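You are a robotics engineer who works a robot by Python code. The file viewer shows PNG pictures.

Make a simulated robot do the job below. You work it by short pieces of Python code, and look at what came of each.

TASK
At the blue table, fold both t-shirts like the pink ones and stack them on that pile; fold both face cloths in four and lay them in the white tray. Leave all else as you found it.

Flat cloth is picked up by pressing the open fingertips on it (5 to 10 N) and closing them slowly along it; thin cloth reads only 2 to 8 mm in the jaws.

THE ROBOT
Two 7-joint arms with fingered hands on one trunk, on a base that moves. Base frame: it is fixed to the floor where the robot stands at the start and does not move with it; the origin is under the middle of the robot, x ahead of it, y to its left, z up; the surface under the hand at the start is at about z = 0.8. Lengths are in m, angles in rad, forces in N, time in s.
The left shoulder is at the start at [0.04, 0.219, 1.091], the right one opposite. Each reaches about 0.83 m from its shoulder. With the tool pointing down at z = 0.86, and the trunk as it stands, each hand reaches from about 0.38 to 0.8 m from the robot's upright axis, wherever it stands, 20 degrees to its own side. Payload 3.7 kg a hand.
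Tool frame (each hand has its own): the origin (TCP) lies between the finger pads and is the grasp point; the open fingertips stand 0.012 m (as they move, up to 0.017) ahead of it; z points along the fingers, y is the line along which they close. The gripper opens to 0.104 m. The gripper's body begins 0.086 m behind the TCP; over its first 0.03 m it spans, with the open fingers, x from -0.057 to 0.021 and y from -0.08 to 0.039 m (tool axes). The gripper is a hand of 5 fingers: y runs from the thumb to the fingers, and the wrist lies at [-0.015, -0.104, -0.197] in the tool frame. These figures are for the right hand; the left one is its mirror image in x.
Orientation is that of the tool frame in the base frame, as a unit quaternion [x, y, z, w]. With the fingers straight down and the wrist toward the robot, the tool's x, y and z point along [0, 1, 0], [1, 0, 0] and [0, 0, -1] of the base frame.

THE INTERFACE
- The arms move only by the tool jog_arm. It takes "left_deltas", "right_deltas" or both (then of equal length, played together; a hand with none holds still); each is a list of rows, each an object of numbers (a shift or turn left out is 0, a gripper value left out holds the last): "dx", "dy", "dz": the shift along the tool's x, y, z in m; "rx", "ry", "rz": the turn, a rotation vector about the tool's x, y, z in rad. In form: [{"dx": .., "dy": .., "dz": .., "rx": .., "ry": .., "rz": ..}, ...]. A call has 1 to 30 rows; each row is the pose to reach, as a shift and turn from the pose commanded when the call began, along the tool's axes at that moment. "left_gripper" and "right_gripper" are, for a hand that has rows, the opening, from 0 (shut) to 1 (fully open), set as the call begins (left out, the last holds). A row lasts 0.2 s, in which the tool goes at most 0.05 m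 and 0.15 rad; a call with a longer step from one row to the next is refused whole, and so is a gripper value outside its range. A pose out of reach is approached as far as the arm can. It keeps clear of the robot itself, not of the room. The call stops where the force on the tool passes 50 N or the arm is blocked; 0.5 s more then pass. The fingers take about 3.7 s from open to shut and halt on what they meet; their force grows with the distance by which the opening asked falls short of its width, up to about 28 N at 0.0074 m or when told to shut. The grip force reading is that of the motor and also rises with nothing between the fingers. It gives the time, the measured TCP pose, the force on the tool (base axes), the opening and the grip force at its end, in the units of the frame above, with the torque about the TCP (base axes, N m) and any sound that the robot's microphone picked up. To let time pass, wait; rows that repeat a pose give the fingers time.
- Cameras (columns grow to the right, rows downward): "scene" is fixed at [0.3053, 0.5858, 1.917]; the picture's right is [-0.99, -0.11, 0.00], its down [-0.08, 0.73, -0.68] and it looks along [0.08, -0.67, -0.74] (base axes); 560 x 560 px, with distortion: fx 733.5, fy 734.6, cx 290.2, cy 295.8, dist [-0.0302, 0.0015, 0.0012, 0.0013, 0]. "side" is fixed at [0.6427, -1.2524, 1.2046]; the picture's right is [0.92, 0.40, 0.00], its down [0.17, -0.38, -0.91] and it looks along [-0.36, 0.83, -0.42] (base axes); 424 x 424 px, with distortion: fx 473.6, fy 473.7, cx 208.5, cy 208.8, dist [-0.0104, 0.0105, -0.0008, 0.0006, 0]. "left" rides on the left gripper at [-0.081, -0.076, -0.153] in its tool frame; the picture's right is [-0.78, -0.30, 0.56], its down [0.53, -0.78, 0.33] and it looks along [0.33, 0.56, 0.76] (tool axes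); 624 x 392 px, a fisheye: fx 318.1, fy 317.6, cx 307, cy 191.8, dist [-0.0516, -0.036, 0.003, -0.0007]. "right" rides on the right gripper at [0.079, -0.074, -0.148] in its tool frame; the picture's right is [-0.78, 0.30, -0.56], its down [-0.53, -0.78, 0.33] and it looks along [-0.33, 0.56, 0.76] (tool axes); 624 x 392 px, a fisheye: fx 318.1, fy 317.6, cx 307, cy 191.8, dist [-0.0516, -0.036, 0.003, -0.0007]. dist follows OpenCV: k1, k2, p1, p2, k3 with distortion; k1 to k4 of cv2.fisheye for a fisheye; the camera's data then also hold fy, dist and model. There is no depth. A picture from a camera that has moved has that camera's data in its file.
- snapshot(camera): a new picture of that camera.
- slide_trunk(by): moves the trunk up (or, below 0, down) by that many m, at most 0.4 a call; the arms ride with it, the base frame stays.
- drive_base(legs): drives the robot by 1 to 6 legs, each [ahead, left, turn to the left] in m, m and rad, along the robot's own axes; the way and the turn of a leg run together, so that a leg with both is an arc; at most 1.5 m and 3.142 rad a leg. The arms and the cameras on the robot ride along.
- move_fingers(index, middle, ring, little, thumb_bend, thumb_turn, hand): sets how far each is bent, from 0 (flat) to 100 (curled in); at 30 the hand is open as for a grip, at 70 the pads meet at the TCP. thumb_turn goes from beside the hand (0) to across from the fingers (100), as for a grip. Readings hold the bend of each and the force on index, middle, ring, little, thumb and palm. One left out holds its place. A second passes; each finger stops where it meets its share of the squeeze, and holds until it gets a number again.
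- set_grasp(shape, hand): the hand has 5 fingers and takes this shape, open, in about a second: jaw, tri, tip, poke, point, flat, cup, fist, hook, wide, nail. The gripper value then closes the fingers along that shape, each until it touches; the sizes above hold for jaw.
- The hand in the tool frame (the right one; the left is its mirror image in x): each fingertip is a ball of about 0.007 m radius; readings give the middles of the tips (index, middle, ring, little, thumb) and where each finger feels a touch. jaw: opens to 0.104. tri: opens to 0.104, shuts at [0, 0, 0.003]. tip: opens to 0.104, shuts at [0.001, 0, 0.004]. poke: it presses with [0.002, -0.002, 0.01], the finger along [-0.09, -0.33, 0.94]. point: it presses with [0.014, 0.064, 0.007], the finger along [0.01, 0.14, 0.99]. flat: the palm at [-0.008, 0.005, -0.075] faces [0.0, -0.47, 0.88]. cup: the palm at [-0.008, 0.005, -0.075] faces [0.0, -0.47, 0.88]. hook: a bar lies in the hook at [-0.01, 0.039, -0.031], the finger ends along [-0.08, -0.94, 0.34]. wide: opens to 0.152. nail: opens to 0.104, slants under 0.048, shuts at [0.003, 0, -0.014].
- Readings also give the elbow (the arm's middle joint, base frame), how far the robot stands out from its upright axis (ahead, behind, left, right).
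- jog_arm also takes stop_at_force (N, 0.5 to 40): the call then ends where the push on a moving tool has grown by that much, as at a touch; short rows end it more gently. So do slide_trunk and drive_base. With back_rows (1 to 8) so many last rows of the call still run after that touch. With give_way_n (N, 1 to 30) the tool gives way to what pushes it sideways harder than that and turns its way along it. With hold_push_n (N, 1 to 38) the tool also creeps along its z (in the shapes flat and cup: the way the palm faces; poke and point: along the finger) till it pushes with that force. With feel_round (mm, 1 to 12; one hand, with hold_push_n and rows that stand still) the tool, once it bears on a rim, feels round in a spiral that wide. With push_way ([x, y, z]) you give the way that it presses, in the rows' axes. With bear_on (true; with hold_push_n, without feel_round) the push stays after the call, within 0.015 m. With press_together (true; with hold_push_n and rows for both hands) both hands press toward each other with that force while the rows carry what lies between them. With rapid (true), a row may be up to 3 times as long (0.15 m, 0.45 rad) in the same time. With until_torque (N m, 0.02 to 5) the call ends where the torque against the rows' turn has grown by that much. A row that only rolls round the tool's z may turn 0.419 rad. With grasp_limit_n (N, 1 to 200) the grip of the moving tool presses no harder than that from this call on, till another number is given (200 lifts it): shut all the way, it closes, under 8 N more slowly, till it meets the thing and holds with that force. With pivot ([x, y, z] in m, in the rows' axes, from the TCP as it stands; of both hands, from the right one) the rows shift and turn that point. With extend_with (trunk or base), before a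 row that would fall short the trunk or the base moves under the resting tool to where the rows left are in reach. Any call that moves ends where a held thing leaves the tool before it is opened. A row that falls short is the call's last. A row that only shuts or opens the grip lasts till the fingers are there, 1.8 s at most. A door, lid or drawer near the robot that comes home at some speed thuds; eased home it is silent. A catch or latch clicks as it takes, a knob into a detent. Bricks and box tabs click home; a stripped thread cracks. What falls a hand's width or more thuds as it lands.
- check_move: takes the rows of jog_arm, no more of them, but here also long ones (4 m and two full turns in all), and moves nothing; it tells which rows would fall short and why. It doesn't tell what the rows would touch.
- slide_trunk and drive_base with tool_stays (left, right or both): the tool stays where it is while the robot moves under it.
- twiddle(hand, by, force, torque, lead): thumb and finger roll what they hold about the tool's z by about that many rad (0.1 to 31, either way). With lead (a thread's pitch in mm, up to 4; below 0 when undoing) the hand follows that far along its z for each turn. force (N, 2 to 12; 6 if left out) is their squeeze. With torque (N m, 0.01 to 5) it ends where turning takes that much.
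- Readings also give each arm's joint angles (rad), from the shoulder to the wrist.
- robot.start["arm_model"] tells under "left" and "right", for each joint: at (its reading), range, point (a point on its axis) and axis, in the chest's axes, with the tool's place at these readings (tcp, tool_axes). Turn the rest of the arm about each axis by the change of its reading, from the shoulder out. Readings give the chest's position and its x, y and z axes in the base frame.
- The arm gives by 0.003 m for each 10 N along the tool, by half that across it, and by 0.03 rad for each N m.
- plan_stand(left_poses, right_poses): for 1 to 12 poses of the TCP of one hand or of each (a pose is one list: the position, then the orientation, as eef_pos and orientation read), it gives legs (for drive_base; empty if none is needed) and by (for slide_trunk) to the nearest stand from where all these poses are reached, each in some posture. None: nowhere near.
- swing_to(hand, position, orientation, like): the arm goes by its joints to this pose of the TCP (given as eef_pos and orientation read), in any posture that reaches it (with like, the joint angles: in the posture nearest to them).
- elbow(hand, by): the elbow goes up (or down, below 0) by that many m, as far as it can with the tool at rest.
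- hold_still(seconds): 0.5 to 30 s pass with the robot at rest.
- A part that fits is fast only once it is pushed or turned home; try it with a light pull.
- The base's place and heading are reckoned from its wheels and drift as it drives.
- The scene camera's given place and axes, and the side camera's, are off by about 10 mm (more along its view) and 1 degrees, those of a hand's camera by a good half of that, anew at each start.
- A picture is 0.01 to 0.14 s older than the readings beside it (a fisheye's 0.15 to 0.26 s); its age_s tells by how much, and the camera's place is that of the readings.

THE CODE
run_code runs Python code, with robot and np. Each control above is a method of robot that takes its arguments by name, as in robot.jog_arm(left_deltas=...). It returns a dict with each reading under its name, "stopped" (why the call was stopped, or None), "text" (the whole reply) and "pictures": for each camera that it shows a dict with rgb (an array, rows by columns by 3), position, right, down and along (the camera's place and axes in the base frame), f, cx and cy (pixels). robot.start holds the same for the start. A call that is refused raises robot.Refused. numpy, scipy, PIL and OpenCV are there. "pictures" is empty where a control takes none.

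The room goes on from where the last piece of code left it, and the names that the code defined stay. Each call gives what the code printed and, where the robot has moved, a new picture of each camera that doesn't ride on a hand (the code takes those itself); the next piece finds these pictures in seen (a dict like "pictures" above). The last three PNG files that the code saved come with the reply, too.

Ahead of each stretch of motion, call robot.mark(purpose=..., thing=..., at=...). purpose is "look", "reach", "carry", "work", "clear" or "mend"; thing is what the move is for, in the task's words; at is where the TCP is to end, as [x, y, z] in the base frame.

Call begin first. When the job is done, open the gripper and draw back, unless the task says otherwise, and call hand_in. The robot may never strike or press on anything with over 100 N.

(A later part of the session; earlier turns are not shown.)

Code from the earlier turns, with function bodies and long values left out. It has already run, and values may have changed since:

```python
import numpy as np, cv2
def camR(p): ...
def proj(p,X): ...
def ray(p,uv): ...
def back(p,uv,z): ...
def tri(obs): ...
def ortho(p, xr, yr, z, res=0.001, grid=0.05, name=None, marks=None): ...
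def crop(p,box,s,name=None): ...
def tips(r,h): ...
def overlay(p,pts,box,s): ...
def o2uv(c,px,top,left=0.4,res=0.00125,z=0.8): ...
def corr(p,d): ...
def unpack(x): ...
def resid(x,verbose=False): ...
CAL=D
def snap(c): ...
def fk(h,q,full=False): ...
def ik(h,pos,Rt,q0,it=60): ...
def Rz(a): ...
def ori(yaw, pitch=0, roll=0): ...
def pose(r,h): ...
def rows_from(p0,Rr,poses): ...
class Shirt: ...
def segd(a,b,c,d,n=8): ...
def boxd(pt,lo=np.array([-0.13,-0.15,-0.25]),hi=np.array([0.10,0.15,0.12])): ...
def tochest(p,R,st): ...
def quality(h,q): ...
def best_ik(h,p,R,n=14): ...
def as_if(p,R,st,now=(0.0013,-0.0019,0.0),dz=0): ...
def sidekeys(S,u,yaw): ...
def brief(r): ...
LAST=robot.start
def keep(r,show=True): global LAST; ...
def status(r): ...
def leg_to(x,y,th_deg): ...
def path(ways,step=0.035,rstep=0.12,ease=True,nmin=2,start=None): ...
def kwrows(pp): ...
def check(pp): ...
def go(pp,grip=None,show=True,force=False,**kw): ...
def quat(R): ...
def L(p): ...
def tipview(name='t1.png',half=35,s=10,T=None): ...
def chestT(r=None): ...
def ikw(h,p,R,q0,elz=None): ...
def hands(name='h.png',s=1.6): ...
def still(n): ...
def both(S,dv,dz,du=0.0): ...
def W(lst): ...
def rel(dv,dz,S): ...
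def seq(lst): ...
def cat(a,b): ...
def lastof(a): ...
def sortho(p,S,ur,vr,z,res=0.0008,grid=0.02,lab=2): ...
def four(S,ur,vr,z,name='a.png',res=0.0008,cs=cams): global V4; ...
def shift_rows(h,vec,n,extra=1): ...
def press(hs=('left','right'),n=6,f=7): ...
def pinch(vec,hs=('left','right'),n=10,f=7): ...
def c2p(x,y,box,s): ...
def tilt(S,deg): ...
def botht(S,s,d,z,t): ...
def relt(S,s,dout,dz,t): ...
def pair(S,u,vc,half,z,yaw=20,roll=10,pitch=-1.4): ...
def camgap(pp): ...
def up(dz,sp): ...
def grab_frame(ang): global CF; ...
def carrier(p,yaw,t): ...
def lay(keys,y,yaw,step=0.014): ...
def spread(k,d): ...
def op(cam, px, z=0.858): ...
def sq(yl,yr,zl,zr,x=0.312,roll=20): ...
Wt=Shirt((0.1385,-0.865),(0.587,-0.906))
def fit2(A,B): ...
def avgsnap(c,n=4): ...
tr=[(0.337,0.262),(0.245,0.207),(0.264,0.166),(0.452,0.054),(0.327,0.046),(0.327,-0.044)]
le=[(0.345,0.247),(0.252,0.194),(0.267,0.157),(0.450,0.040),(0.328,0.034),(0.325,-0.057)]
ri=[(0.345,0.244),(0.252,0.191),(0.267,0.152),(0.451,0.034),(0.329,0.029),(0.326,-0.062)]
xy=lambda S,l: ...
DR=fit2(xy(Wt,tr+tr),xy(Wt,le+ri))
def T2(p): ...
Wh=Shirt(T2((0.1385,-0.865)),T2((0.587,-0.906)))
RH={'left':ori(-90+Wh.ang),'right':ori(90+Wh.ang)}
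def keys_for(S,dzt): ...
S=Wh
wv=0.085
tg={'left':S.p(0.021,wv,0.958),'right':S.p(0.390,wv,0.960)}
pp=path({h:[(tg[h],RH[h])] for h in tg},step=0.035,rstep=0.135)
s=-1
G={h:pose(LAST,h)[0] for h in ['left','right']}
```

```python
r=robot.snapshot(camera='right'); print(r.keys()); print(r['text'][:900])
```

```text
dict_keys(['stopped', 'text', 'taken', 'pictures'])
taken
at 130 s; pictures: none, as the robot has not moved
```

```python
robot.mark(purpose='work',thing='white t-shirt, fold the left side under',at=L(G['right']))
r=go(path(W([both(S,s*0.005,0.018),both(S,s*0.05,0.066)]),step=0.018))
print(r['right_fingertips'])
ps=hands('h0.png',1.4)
if r['right_grip_force']<10: raise SystemExit
```

```text
t 131.4 stopped None base [-0.1092 -0.8432  0.326 ] chest z 1.092
  left  p [ 0.1598 -0.8637  0.8751] F [ 0.1 -0.3 -0.1] w 0.0000 gf 28.2 ff [0.1 0.1 0.1 0.1 0.  0.1] el [ 0.13 -0.48  1.04] q [ 1.39  0.24 -1.47  2.04  1.6  -1.07 -0.26]
  right p [ 0.5253 -0.9085  0.8758] F [-0.9  0.2 -0.6] w 0.0000 gf 27.8 ff [0.  0.  0.1 0.  0.1 0. ] el [ 0.28 -1.13  0.97] q [ 1.03  0.63 -0.54  1.2   1.36 -1.56 -0.84]
[[0.0061, 0.0, 0.0027], [-0.012, 0.0008, 0.0046], [-0.0281, -0.0007, 0.0012], [-0.0428, 0.0016, -0.0118], [0.0001, -0.0149, 0.0027]]
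at 132 s; pictures: scene, side, h0.png
```

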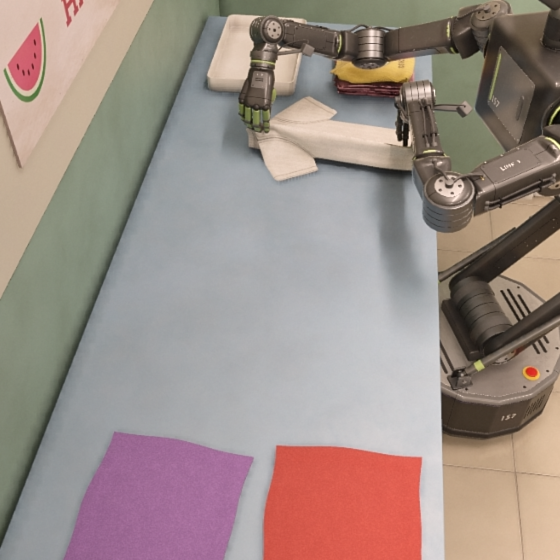

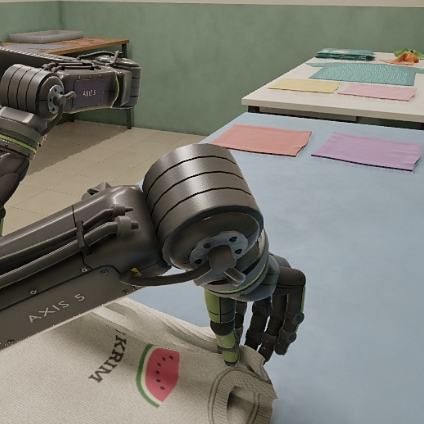

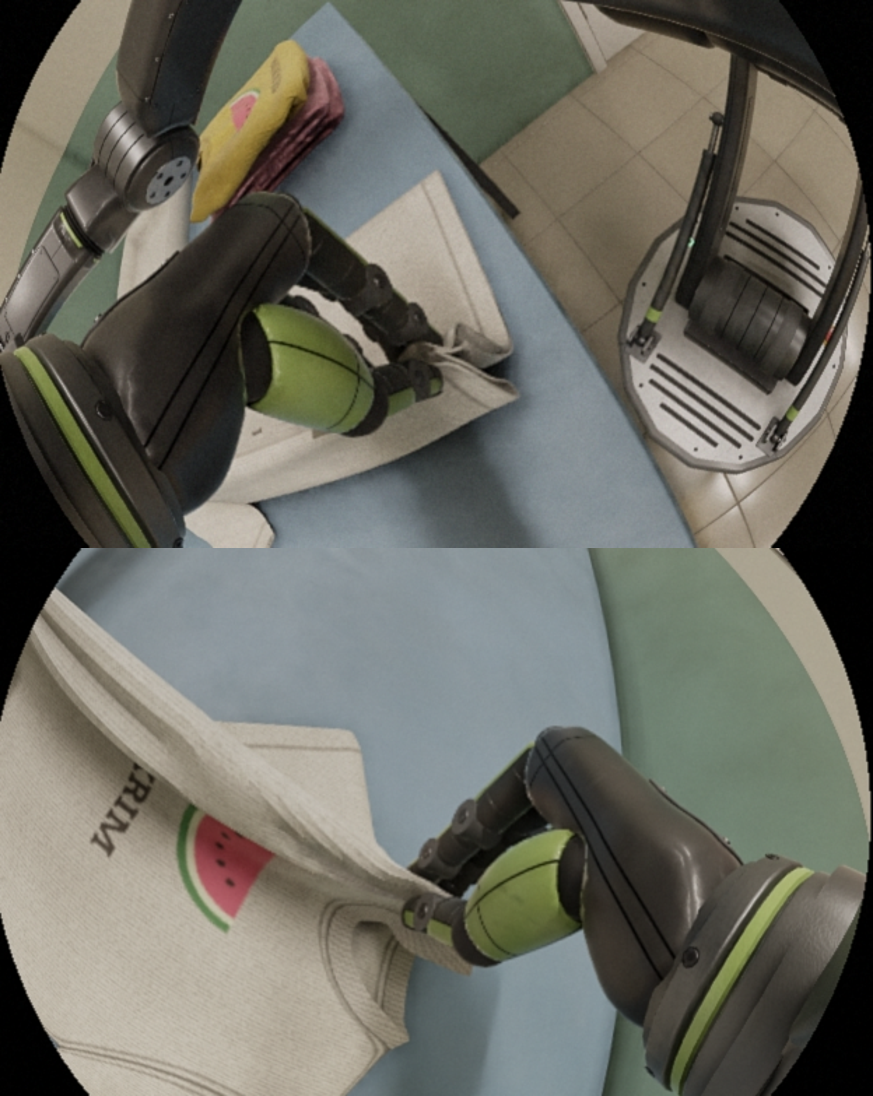

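```python
r=go(path(W([both(S,s*0.15,0.162)]),step=0.018))
ps=hands('h0.png',1.4)
sc=avgsnap('scene',4); crop(sc,(225,60,445,200),6,'a.png');
```

```text
t 134.9 stopped None base [-0.1092 -0.8432  0.326 ] chest z 1.092
  left  p [ 0.1472 -0.9636  0.9737] F [ 0.6 -0.2  0.1] w 0.0000 gf 27.4 ff [0.1 0.1 0.  0.1 0.  0. ] el [ 0.17 -0.57  1.14] q [ 1.71 -0.08 -1.41  1.86  1.78 -1.03 -0.08]
  right p [ 0.5133 -1.0065  0.9757] F [-1.1  0.2 -0.5] w 0.0000 gf 27.9 ff [0.  0.1 0.  0.  0.  0. ] el [ 0.27 -1.18  1.02] q [ 1.17  0.81 -0.46  1.21  1.5  -1.79 -0.85]
at 135 s; pictures: scene, side, h0.png, a.png
```

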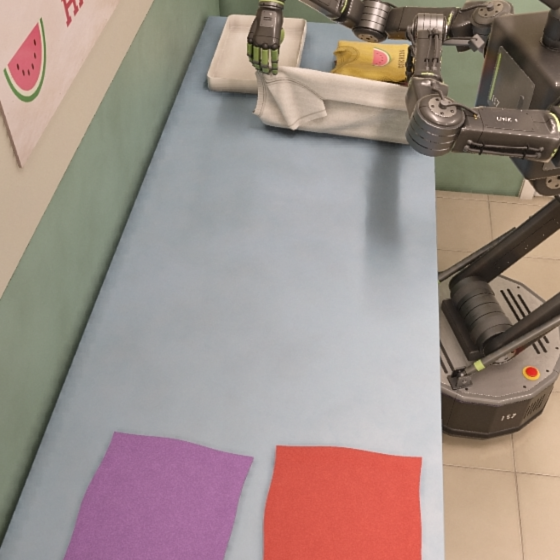

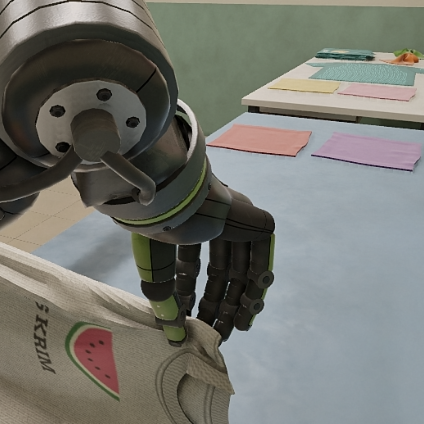

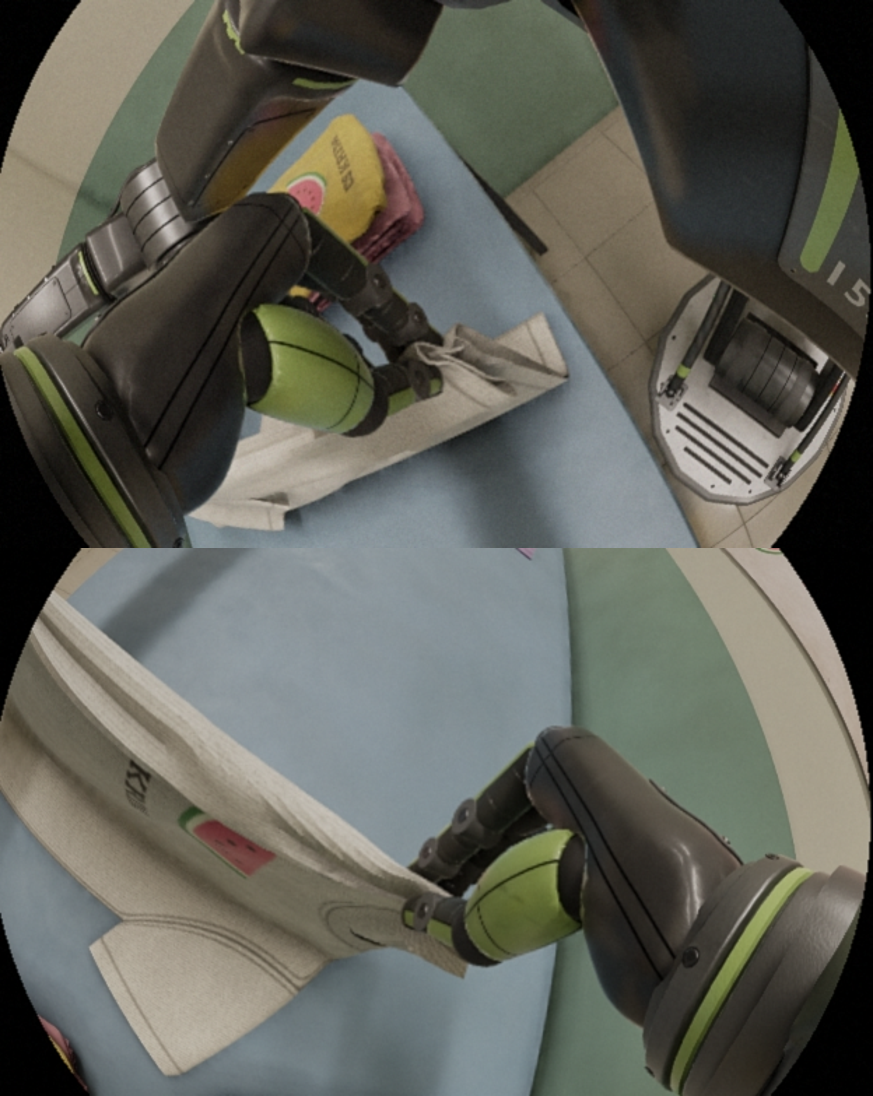

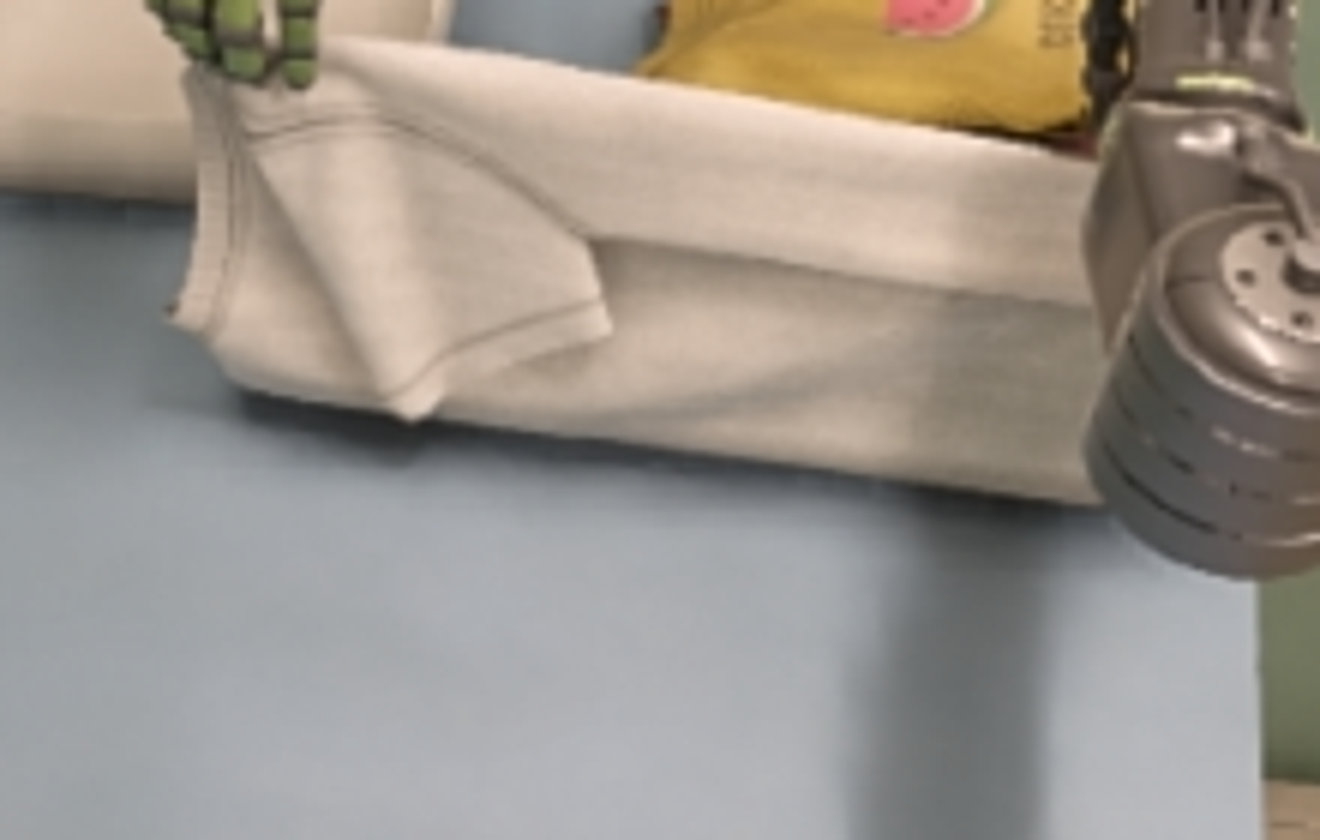

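```python
print('shadow',S.uv(back(sc,c2p(405,460,(225,60),6),0.80)),[ (z,S.uv(back(sc,c2p(415,422,(225,60),6),z)).round(3).tolist()) for z in (0.81,0.82,0.83)],S.uv(pose(LAST,'right')[0]))
keys=[(0.142,0.138,5),(0.092,0.125,10),(0.058,0.090,18)]
pp=path(W([botht(S,s,*k) for k in keys]),step=0.014,rstep=0.09)
r=go(pp)
ps=hands('h0.png',1.4)
sc=avgsnap('scene',4); crop(sc,(225,80,445,220),6,'a.png');
```

```text
shadow [[ 0.3355 -0.0723]] [(0.81, [[0.334, -0.086]]), (0.82, [[0.331, -0.072]]), (0.83, [[0.329, -0.058]])] [ 0.3895 -0.0901]
t 137.6 stopped None base [-0.1092 -0.8432  0.326 ] chest z 1.094
  left  p [ 0.1577 -0.8698  0.9014] F [ 0.7 -0.7  0.2] w 0.0000 gf 27.9 ff [0.1 0.  0.  0.  0.  0.1] el [ 0.1  -0.43  1.03] q [ 1.33  0.39 -1.46  2.08  1.79 -0.81 -0.49]
  right p [ 0.5256 -0.9145  0.9049] F [-0.9 -0.5 -0.9] w 0.0000 gf 28.0 ff [0.1 0.  0.  0.  0.  0. ] el [ 0.3  -1.1   1.02] q [ 1.24  0.55 -0.72  1.1   1.21 -1.75 -0.76]
at 138 s; pictures: scene, side, h0.png, a.png
```

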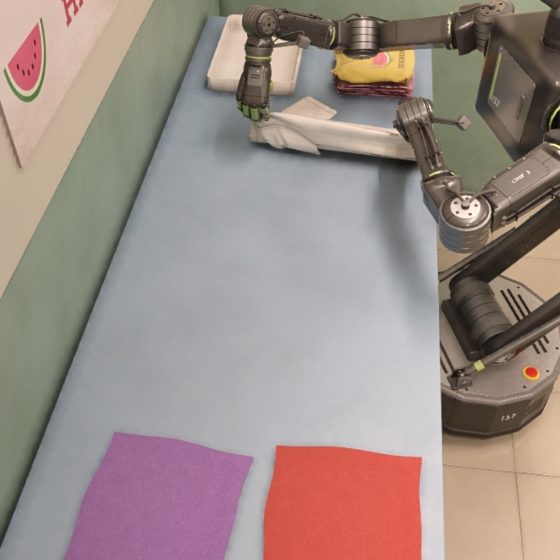

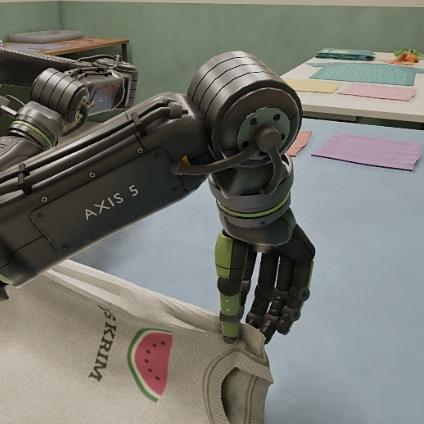

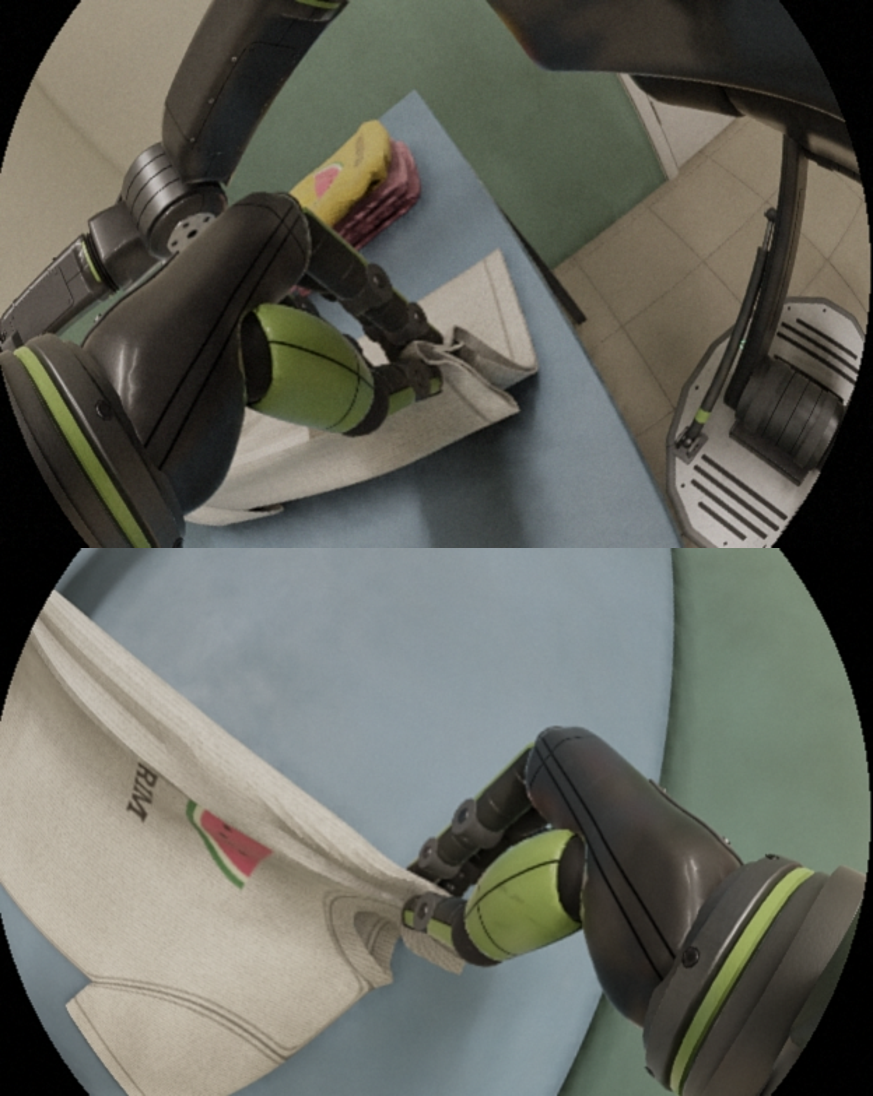

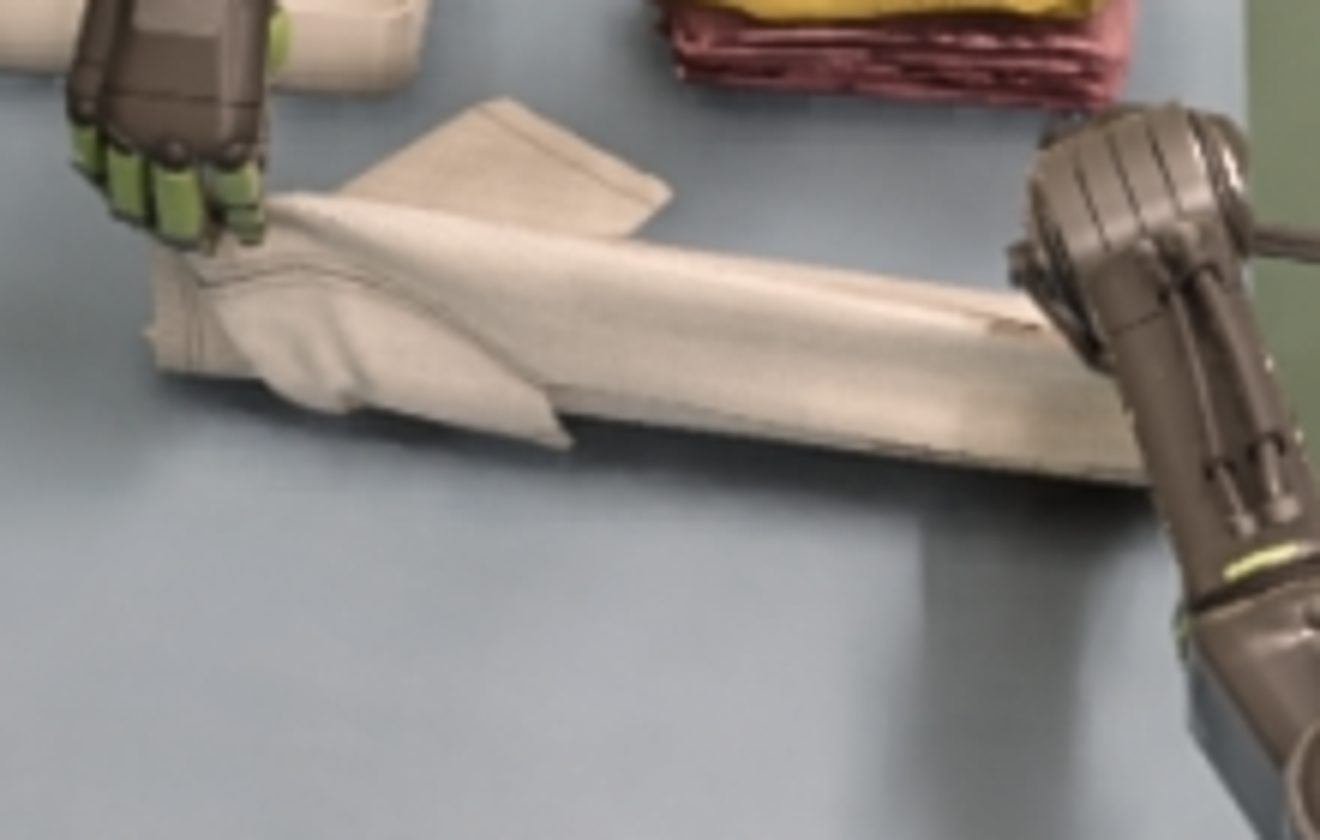

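```python
X,e=tri([(sc,c2p(572,448,(225,80),6)),(ps[0],c2p(283,507,(0,0),1.4))]); print('sleeve corner',S.uv(X),X[2],e)
for z in [0.82,0.83,0.84,0.85]: print(z,S.uv(back(sc,[c2p(1130,482,(225,80),6),c2p(850,450,(225,80),6),c2p(560,412,(225,80),6)],z)).round(3).tolist(), S.uv(back(ps[0],[c2p(520,410,(0,0),1.4),c2p(400,466,(0,0),1.4)],z)).round(3).tolist())
print({h:S.uv(pose(LAST,h)[0]) for h in G})
```

```text
sleeve corner [ 0.2505 -0.0047] 0.8055817101872033 [0.25970433768234585, 0.6201909154090092]
0.82 [[0.022, -0.014], [0.137, -0.01], [0.257, -0.01]] [[0.012, 0.005], [0.1, 0.005]]
0.83 [[0.022, -0.0], [0.136, 0.003], [0.255, 0.004]] [[0.008, 0.01], [0.091, 0.011]]
0.84 [[0.022, 0.013], [0.135, 0.017], [0.253, 0.017]] [[0.004, 0.016], [0.083, 0.017]]
0.85 [[0.022, 0.027], [0.134, 0.03], [0.251, 0.03]] [[-0.0, 0.022], [0.075, 0.023]]
{'left': array([0.02  , 0.0028]), 'right': array([0.3906, 0.0027])}
at 138 s; pictures: none, as the robot has not moved
```

```python
keys=[(0.032,0.072,26),(0.018,0.052,30),(-0.008,0.033,30),(-0.030,0.012,30)]
pp=path(W([botht(S,s,*k) for k in keys]),step=0.012,rstep=0.09)
r=go(pp)
ps=hands('h0.png',1.4)
sc=avgsnap('scene',4); crop(sc,(225,80,445,220),6,'a.png');
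```

```text
t 141.1 stopped None base [-0.1092 -0.8432  0.326 ] chest z 1.093
  left  p [ 0.17   -0.7855  0.824 ] F [ 0.  -0.2  0.2] w 0.0000 gf 28.1 ff [0.  0.1 0.1 0.  0.  0. ] el [ 0.01 -0.39  0.94] q [ 0.95  0.66 -1.31  1.94  2.09 -0.91 -1.18]
  right p [ 0.5365 -0.8275  0.8257] F [-0.6 -0.9 -1. ] w 0.0000 gf 27.7 ff [0.  0.1 0.  0.  0.  0. ] el [ 0.3  -0.98  1.03] q [ 1.32  0.18 -0.91  0.61  1.01 -1.61 -0.81]
at 141 s; pictures: scene, side, h0.png, a.png
```

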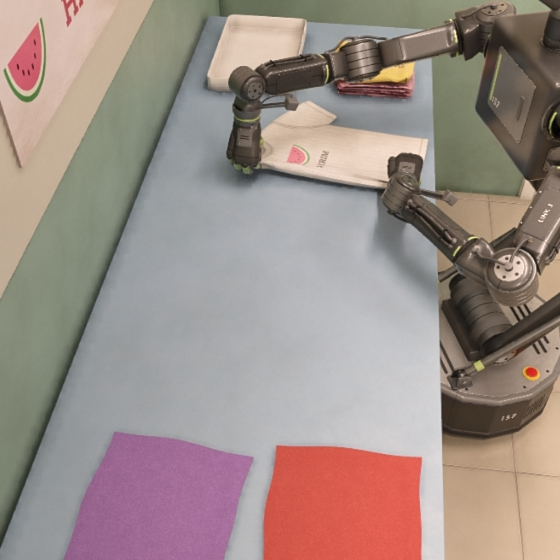

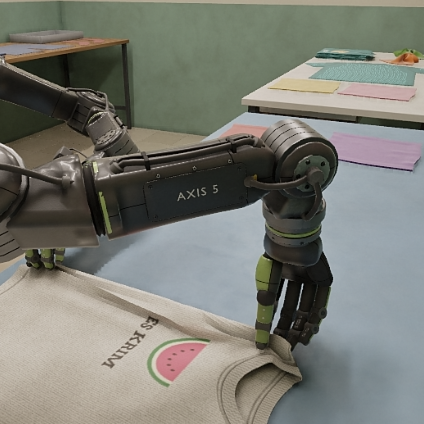

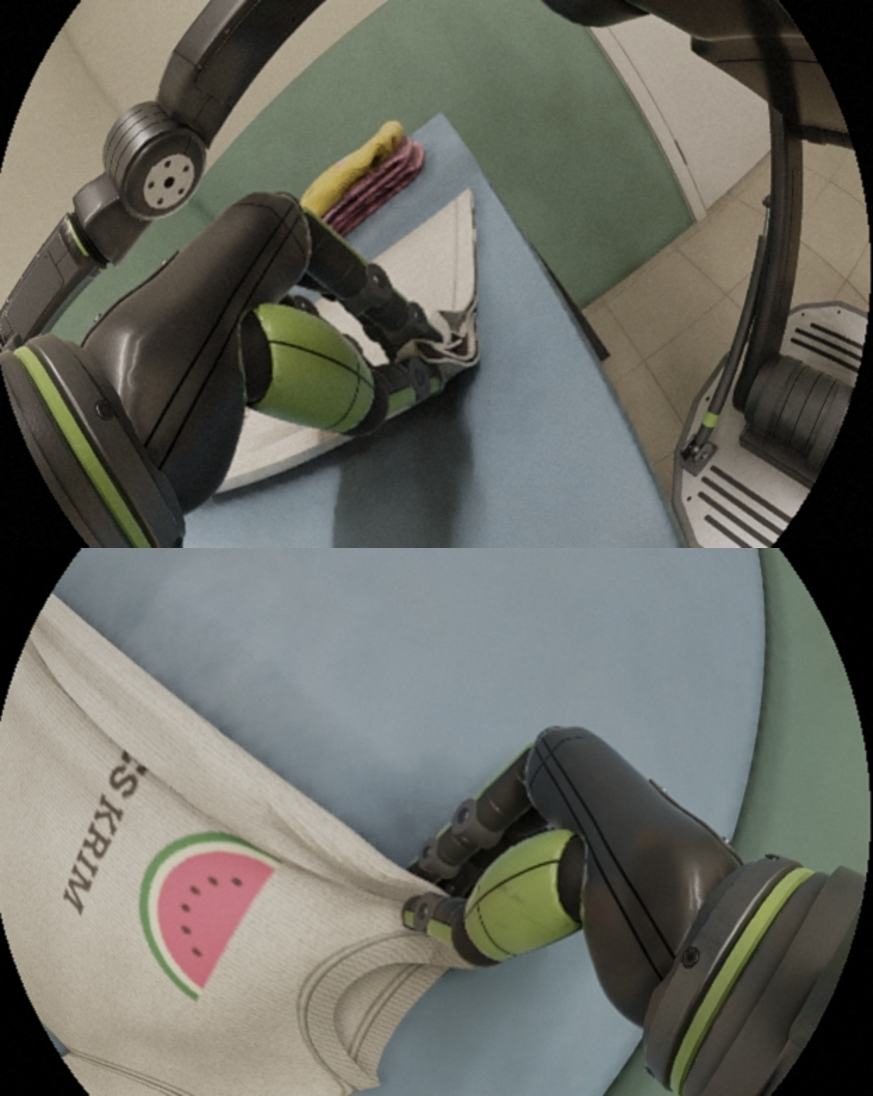

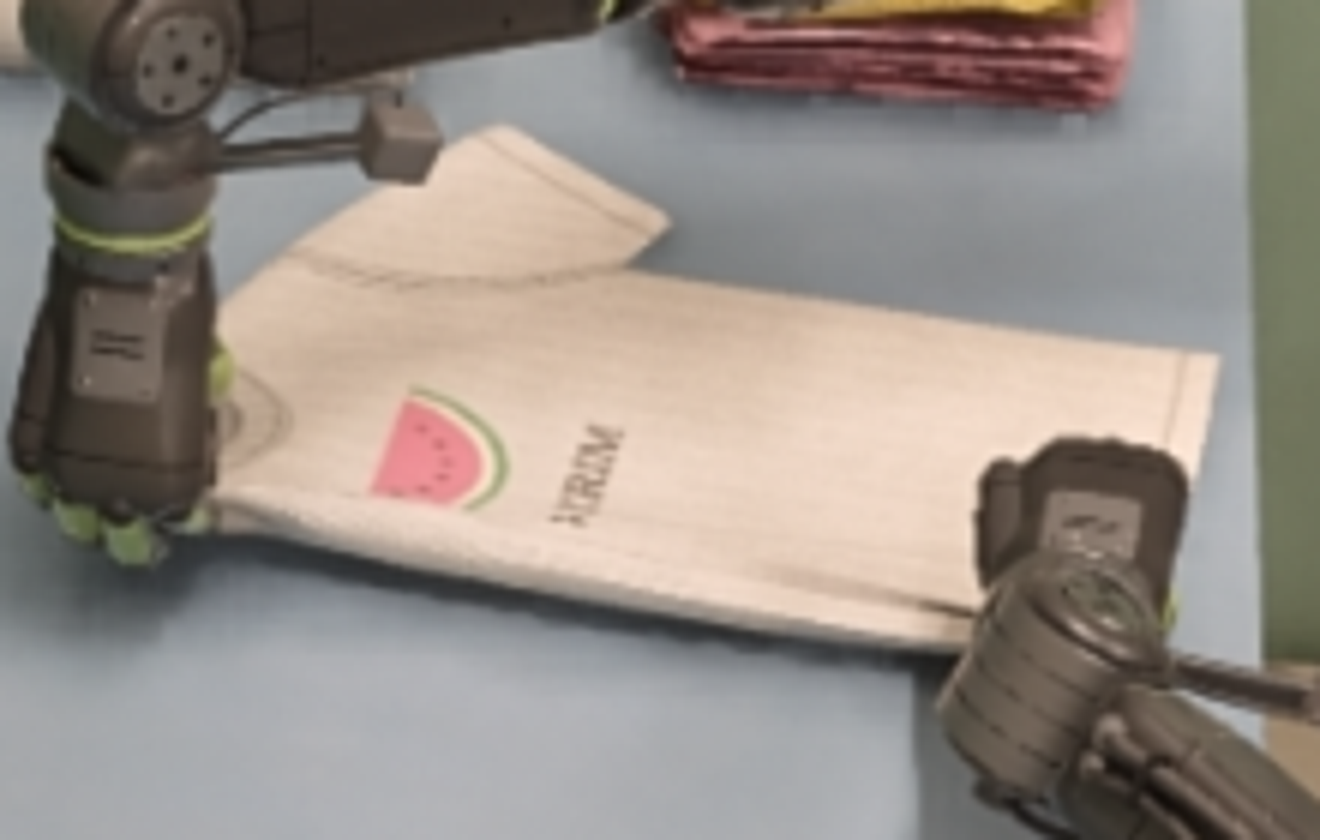

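```python
robot.mark(purpose='clear',thing='white t-shirt',at=L(S.p(0.39,0.04,0.90)))
a=seq([relt(S,s,0.0026*i,0.0006*i,30*(1-i/8)) for i in range(1,9)])
b=path(W([relt(S,s,0.024,0.03,0),relt(S,s,0.0,0.066,0),relt(S,s,-0.05,0.076,0)]),step=0.022,start=lastof(a))
r=go(cat(a,b),grip={'left':0.55,'right':0.55})
four(S,(-0.03,0.48),(-0.26,0.18),0.808)
```

```text
t 145.2 stopped None base [-0.1092 -0.8433  0.326 ] chest z 1.091
  left  p [ 0.1641 -0.8342  0.9   ] F [-0.4 -0.1  0.3] w 0.0560 gf 0.0 ff [0.  0.  0.  0.1 0.  0. ] el [ 0.12 -0.45  1.07] q [ 1.5   0.34 -1.48  2.08  1.73 -1.04 -0.32]
  right p [ 0.5303 -0.8781  0.9017] F [-0.2 -0.4 -0.3] w 0.0574 gf 0.1 ff [0. 0. 0. 0. 0. 0.] el [ 0.29 -1.11  0.99] q [ 1.13  0.56 -0.58  1.14  1.35 -1.57 -0.79]
at 145 s; pictures: scene, side, a.png
```

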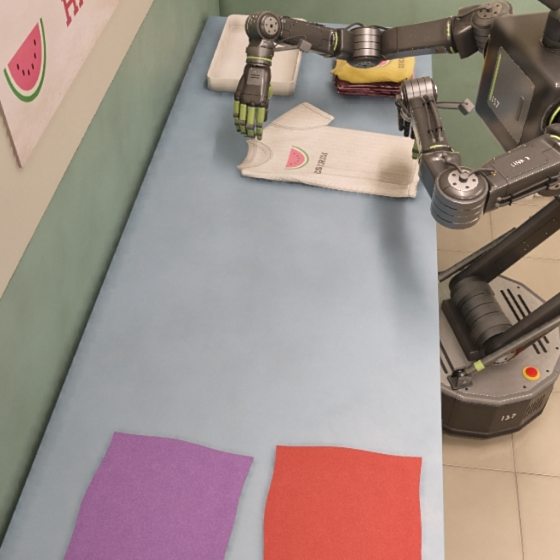

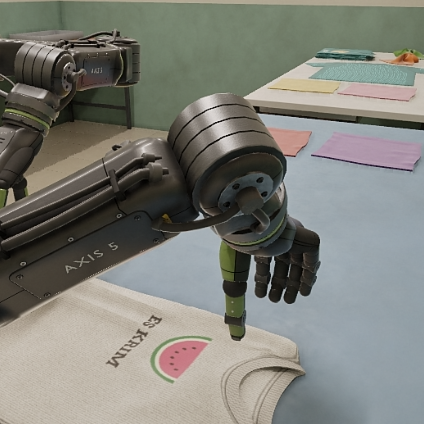

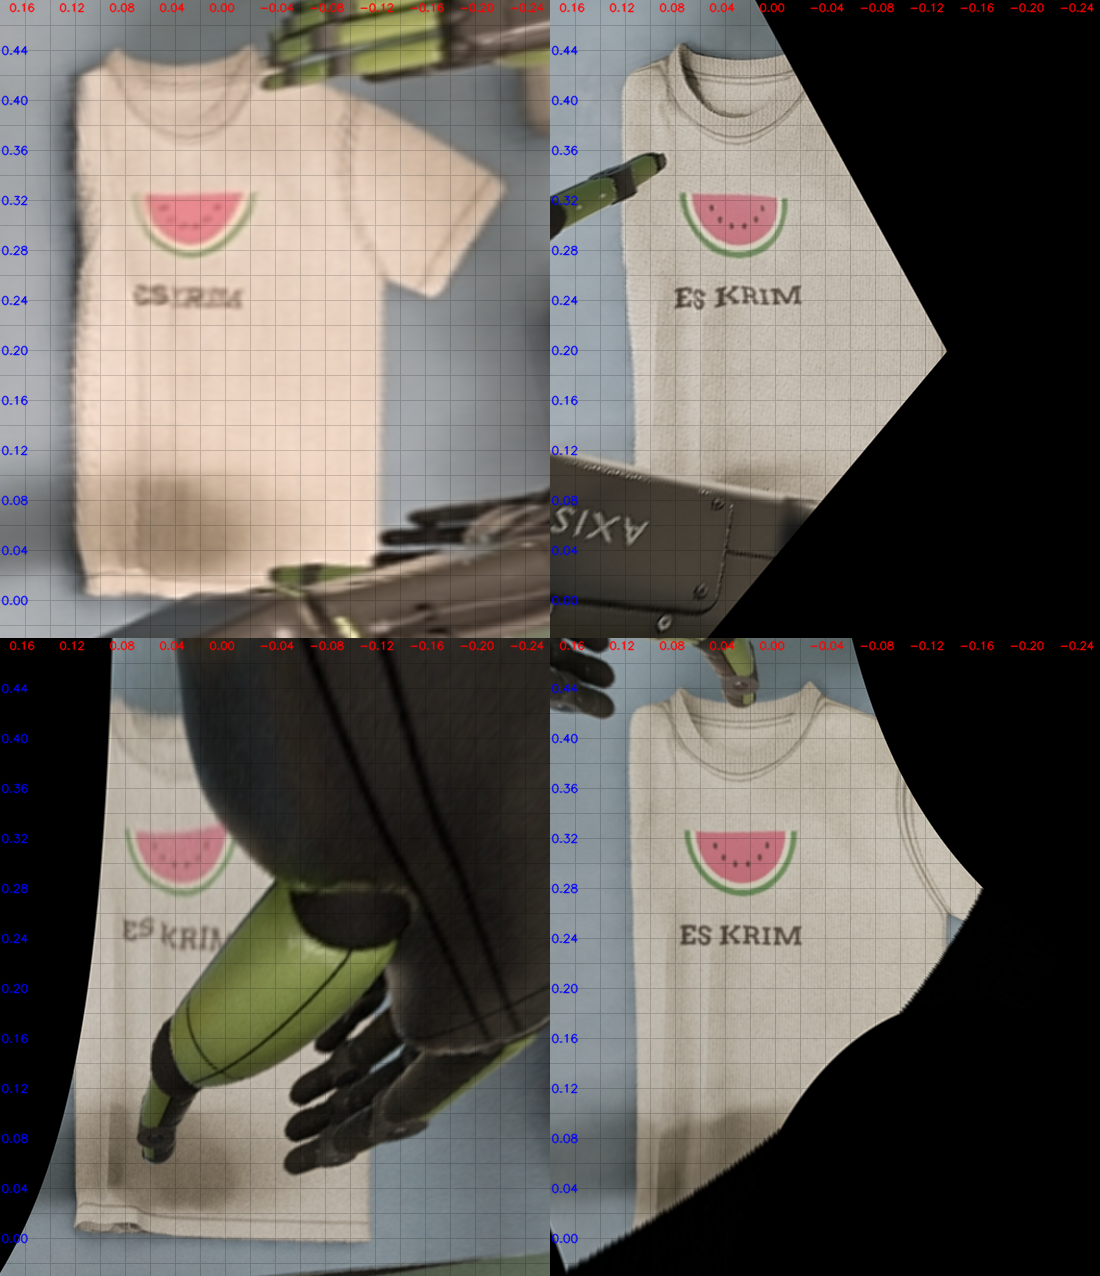

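```python
s=1
tg={'left':S.p(0.021,-0.051,0.823),'right':S.p(0.390,-0.056,0.826)}
robot.mark(purpose='reach',thing='white t-shirt, shoulder and hem on the right fold line',at=L(tg['right']-[0,0,0.011]))
r=keep(robot.elbow(hand='right',by=0.13))
r=go(path({h:[(tg[h]+np.r_[S.v*0.012,0.035],RH[h]),(tg[h],RH[h])] for h in tg},step=0.025))
r=press(n=6)
ps=hands('h0.png',1.4)
```

```text
t 147.3 stopped None base [-0.1092 -0.8432  0.326 ] chest z 1.091
  left  p [ 0.164  -0.8342  0.8998] F [-0.3  0.1 -0.3] w 0.0560 gf 0.1 ff [0.  0.  0.  0.  0.1 0. ] el [ 0.12 -0.45  1.07] q [ 1.5   0.34 -1.48  2.08  1.73 -1.04 -0.32]
  right p [ 0.5301 -0.8772  0.9015] F [-0.4 -0.3 -0.2] w 0.0574 gf 0.0 ff [0.1 0.  0.  0.  0.  0. ] el [ 0.29 -1.16  1.12] q [ 1.72  0.75 -1.81  1.15  2.22 -1.04 -0.91]
t 149.2 stopped None base [-0.1092 -0.8432  0.326 ] chest z 1.092
  left  p [ 0.1515 -0.9239  0.8229] F [-0.5 -0.3  0.2] w 0.0560 gf 0.1 ff [0.  0.  0.  0.  0.  0.1] el [ 0.16 -0.53  1.03] q [ 1.39  0.05 -1.66  1.94  1.46 -0.9  -0.16]
  right p [ 0.5183 -0.973   0.8265] F [-0.4 -0.4 -0.3] w 0.0574 gf 0.1 ff [0. 0. 0. 0. 0. 0.] el [ 0.27 -1.21  1.09] q [ 1.57  0.96 -1.8   1.21  2.24 -1.   -1.12]
t 150.9 stopped None base [-0.1092 -0.8433  0.326 ] chest z 1.092
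  left  p [ 0.1515 -0.924   0.8112] F [0.3 0.3 9.1] w 0.0562 gf 0.1 ff [0.  0.1 0.  0.1 0.  0. ] el [ 0.15 -0.53  1.02] q [ 1.36  0.06 -1.68  1.92  1.44 -0.89 -0.18]
  right p [ 0.5182 -0.9727  0.8144] F [-0.2 -0.9  7.1] w 0.0574 gf 0.0 ff [0.  0.1 0.1 0.  0.  0. ] el [ 0.27 -1.21  1.08] q [ 1.53  0.96 -1.78  1.2   2.24 -0.98 -1.14]
{'left': [-0.05, -0.11, 0.06], 'right': [0.02, -0.05, -0.05]}
at 151 s; pictures: scene, side, h0.png
```

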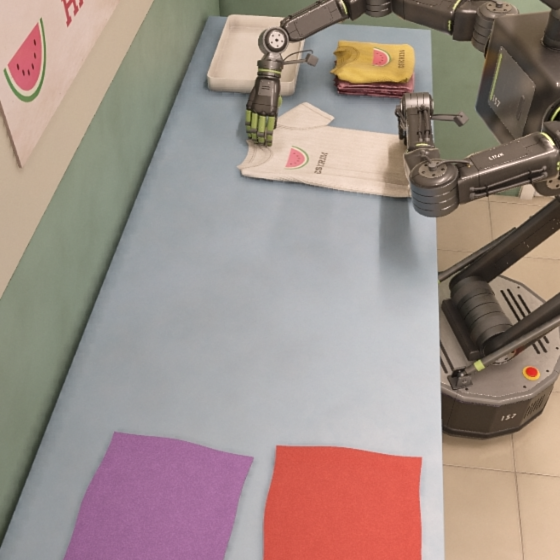

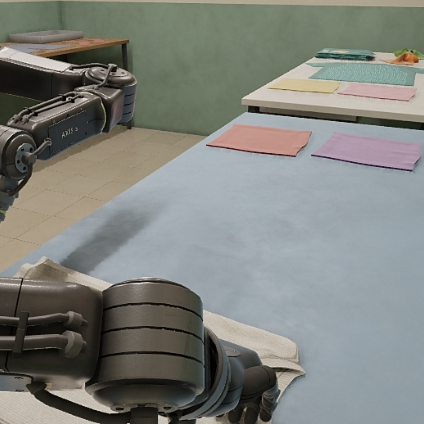

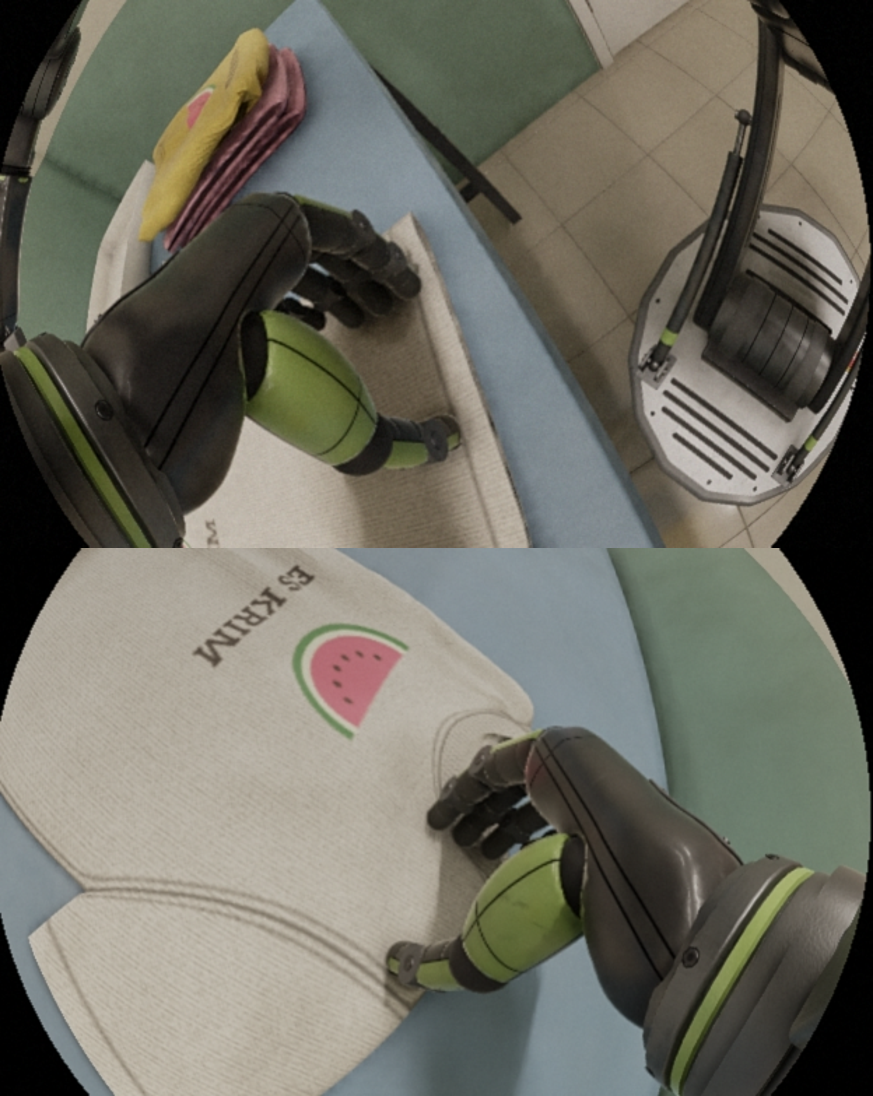

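```python
def pinch(vec,hs=('left','right'),n=10,f=7,extra=2):
    kw={}
    for h in hs: kw[h+'_deltas']=shift_rows(h,vec[h] if isinstance(vec,dict) else vec,n,extra); kw[h+'_gripper']=0.0
    return keep(robot.jog_arm(**kw,hold_push_n=f))
r=pinch(np.r_[s*S.v*0.026,0])
G={h:pose(LAST,h)[0] for h in ['left','right']}
print({h:S.uv(G[h]) for h in G})
ps=hands('h1.png',1.2)
assert min(r['left_grip_force'],r['right_grip_force'])>15
robot.mark(purpose='work',thing='white t-shirt, fold the right side under',at=L(G['right']))
r=go(path(W([both(S,s*0.005,0.018),both(S,s*0.06,0.078),both(S,s*0.122,0.146),both(S,s*0.152,0.157)]),step=0.018))
ps=hands('h0.png',1.4)
```

```text
t 153.9 stopped None base [-0.1092 -0.8433  0.326 ] chest z 1.092
  left  p [ 0.1545 -0.8991  0.8122] F [-1.1  0.   9.1] w 0.0000 gf 27.8 ff [0.  0.  0.  0.  0.  0.1] el [ 0.14 -0.5   1.03] q [ 1.37  0.14 -1.67  1.96  1.47 -0.89 -0.23]
  right p [ 0.5212 -0.9475  0.8137] F [-1.1 -1.3  5.8] w 0.0038 gf 28.2 ff [0.1 0.  0.1 0.  0.  0. ] el [ 0.28 -1.2   1.08] q [ 1.53  0.9  -1.78  1.18  2.22 -0.96 -1.1 ]
{'left': array([ 0.0203, -0.0267]), 'right': array([ 0.3902, -0.0305])}
t 157.6 stopped None base [-0.1092 -0.8432  0.326 ] chest z 1.092
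  left  p [ 0.1734 -0.7469  0.9665] F [-0.5 -0.8  0.1] w 0.0000 gf 27.6 ff [0.1 0.1 0.  0.1 0.  0. ] el [ 0.07 -0.39  1.1 ] q [ 1.57  0.57 -1.32  2.07  2.01 -1.23 -0.53]
  right p [ 0.5394 -0.7957  0.9681] F [-0.7 -0.2 -0.5] w 0.0000 gf 27.9 ff [0.  0.  0.1 0.1 0.  0.1] el [ 0.31 -1.08  1.15] q [ 1.78  0.52 -1.74  0.94  2.2  -1.15 -0.8 ]
at 161 s; pictures: scene, side, h1.png, h0.png
```

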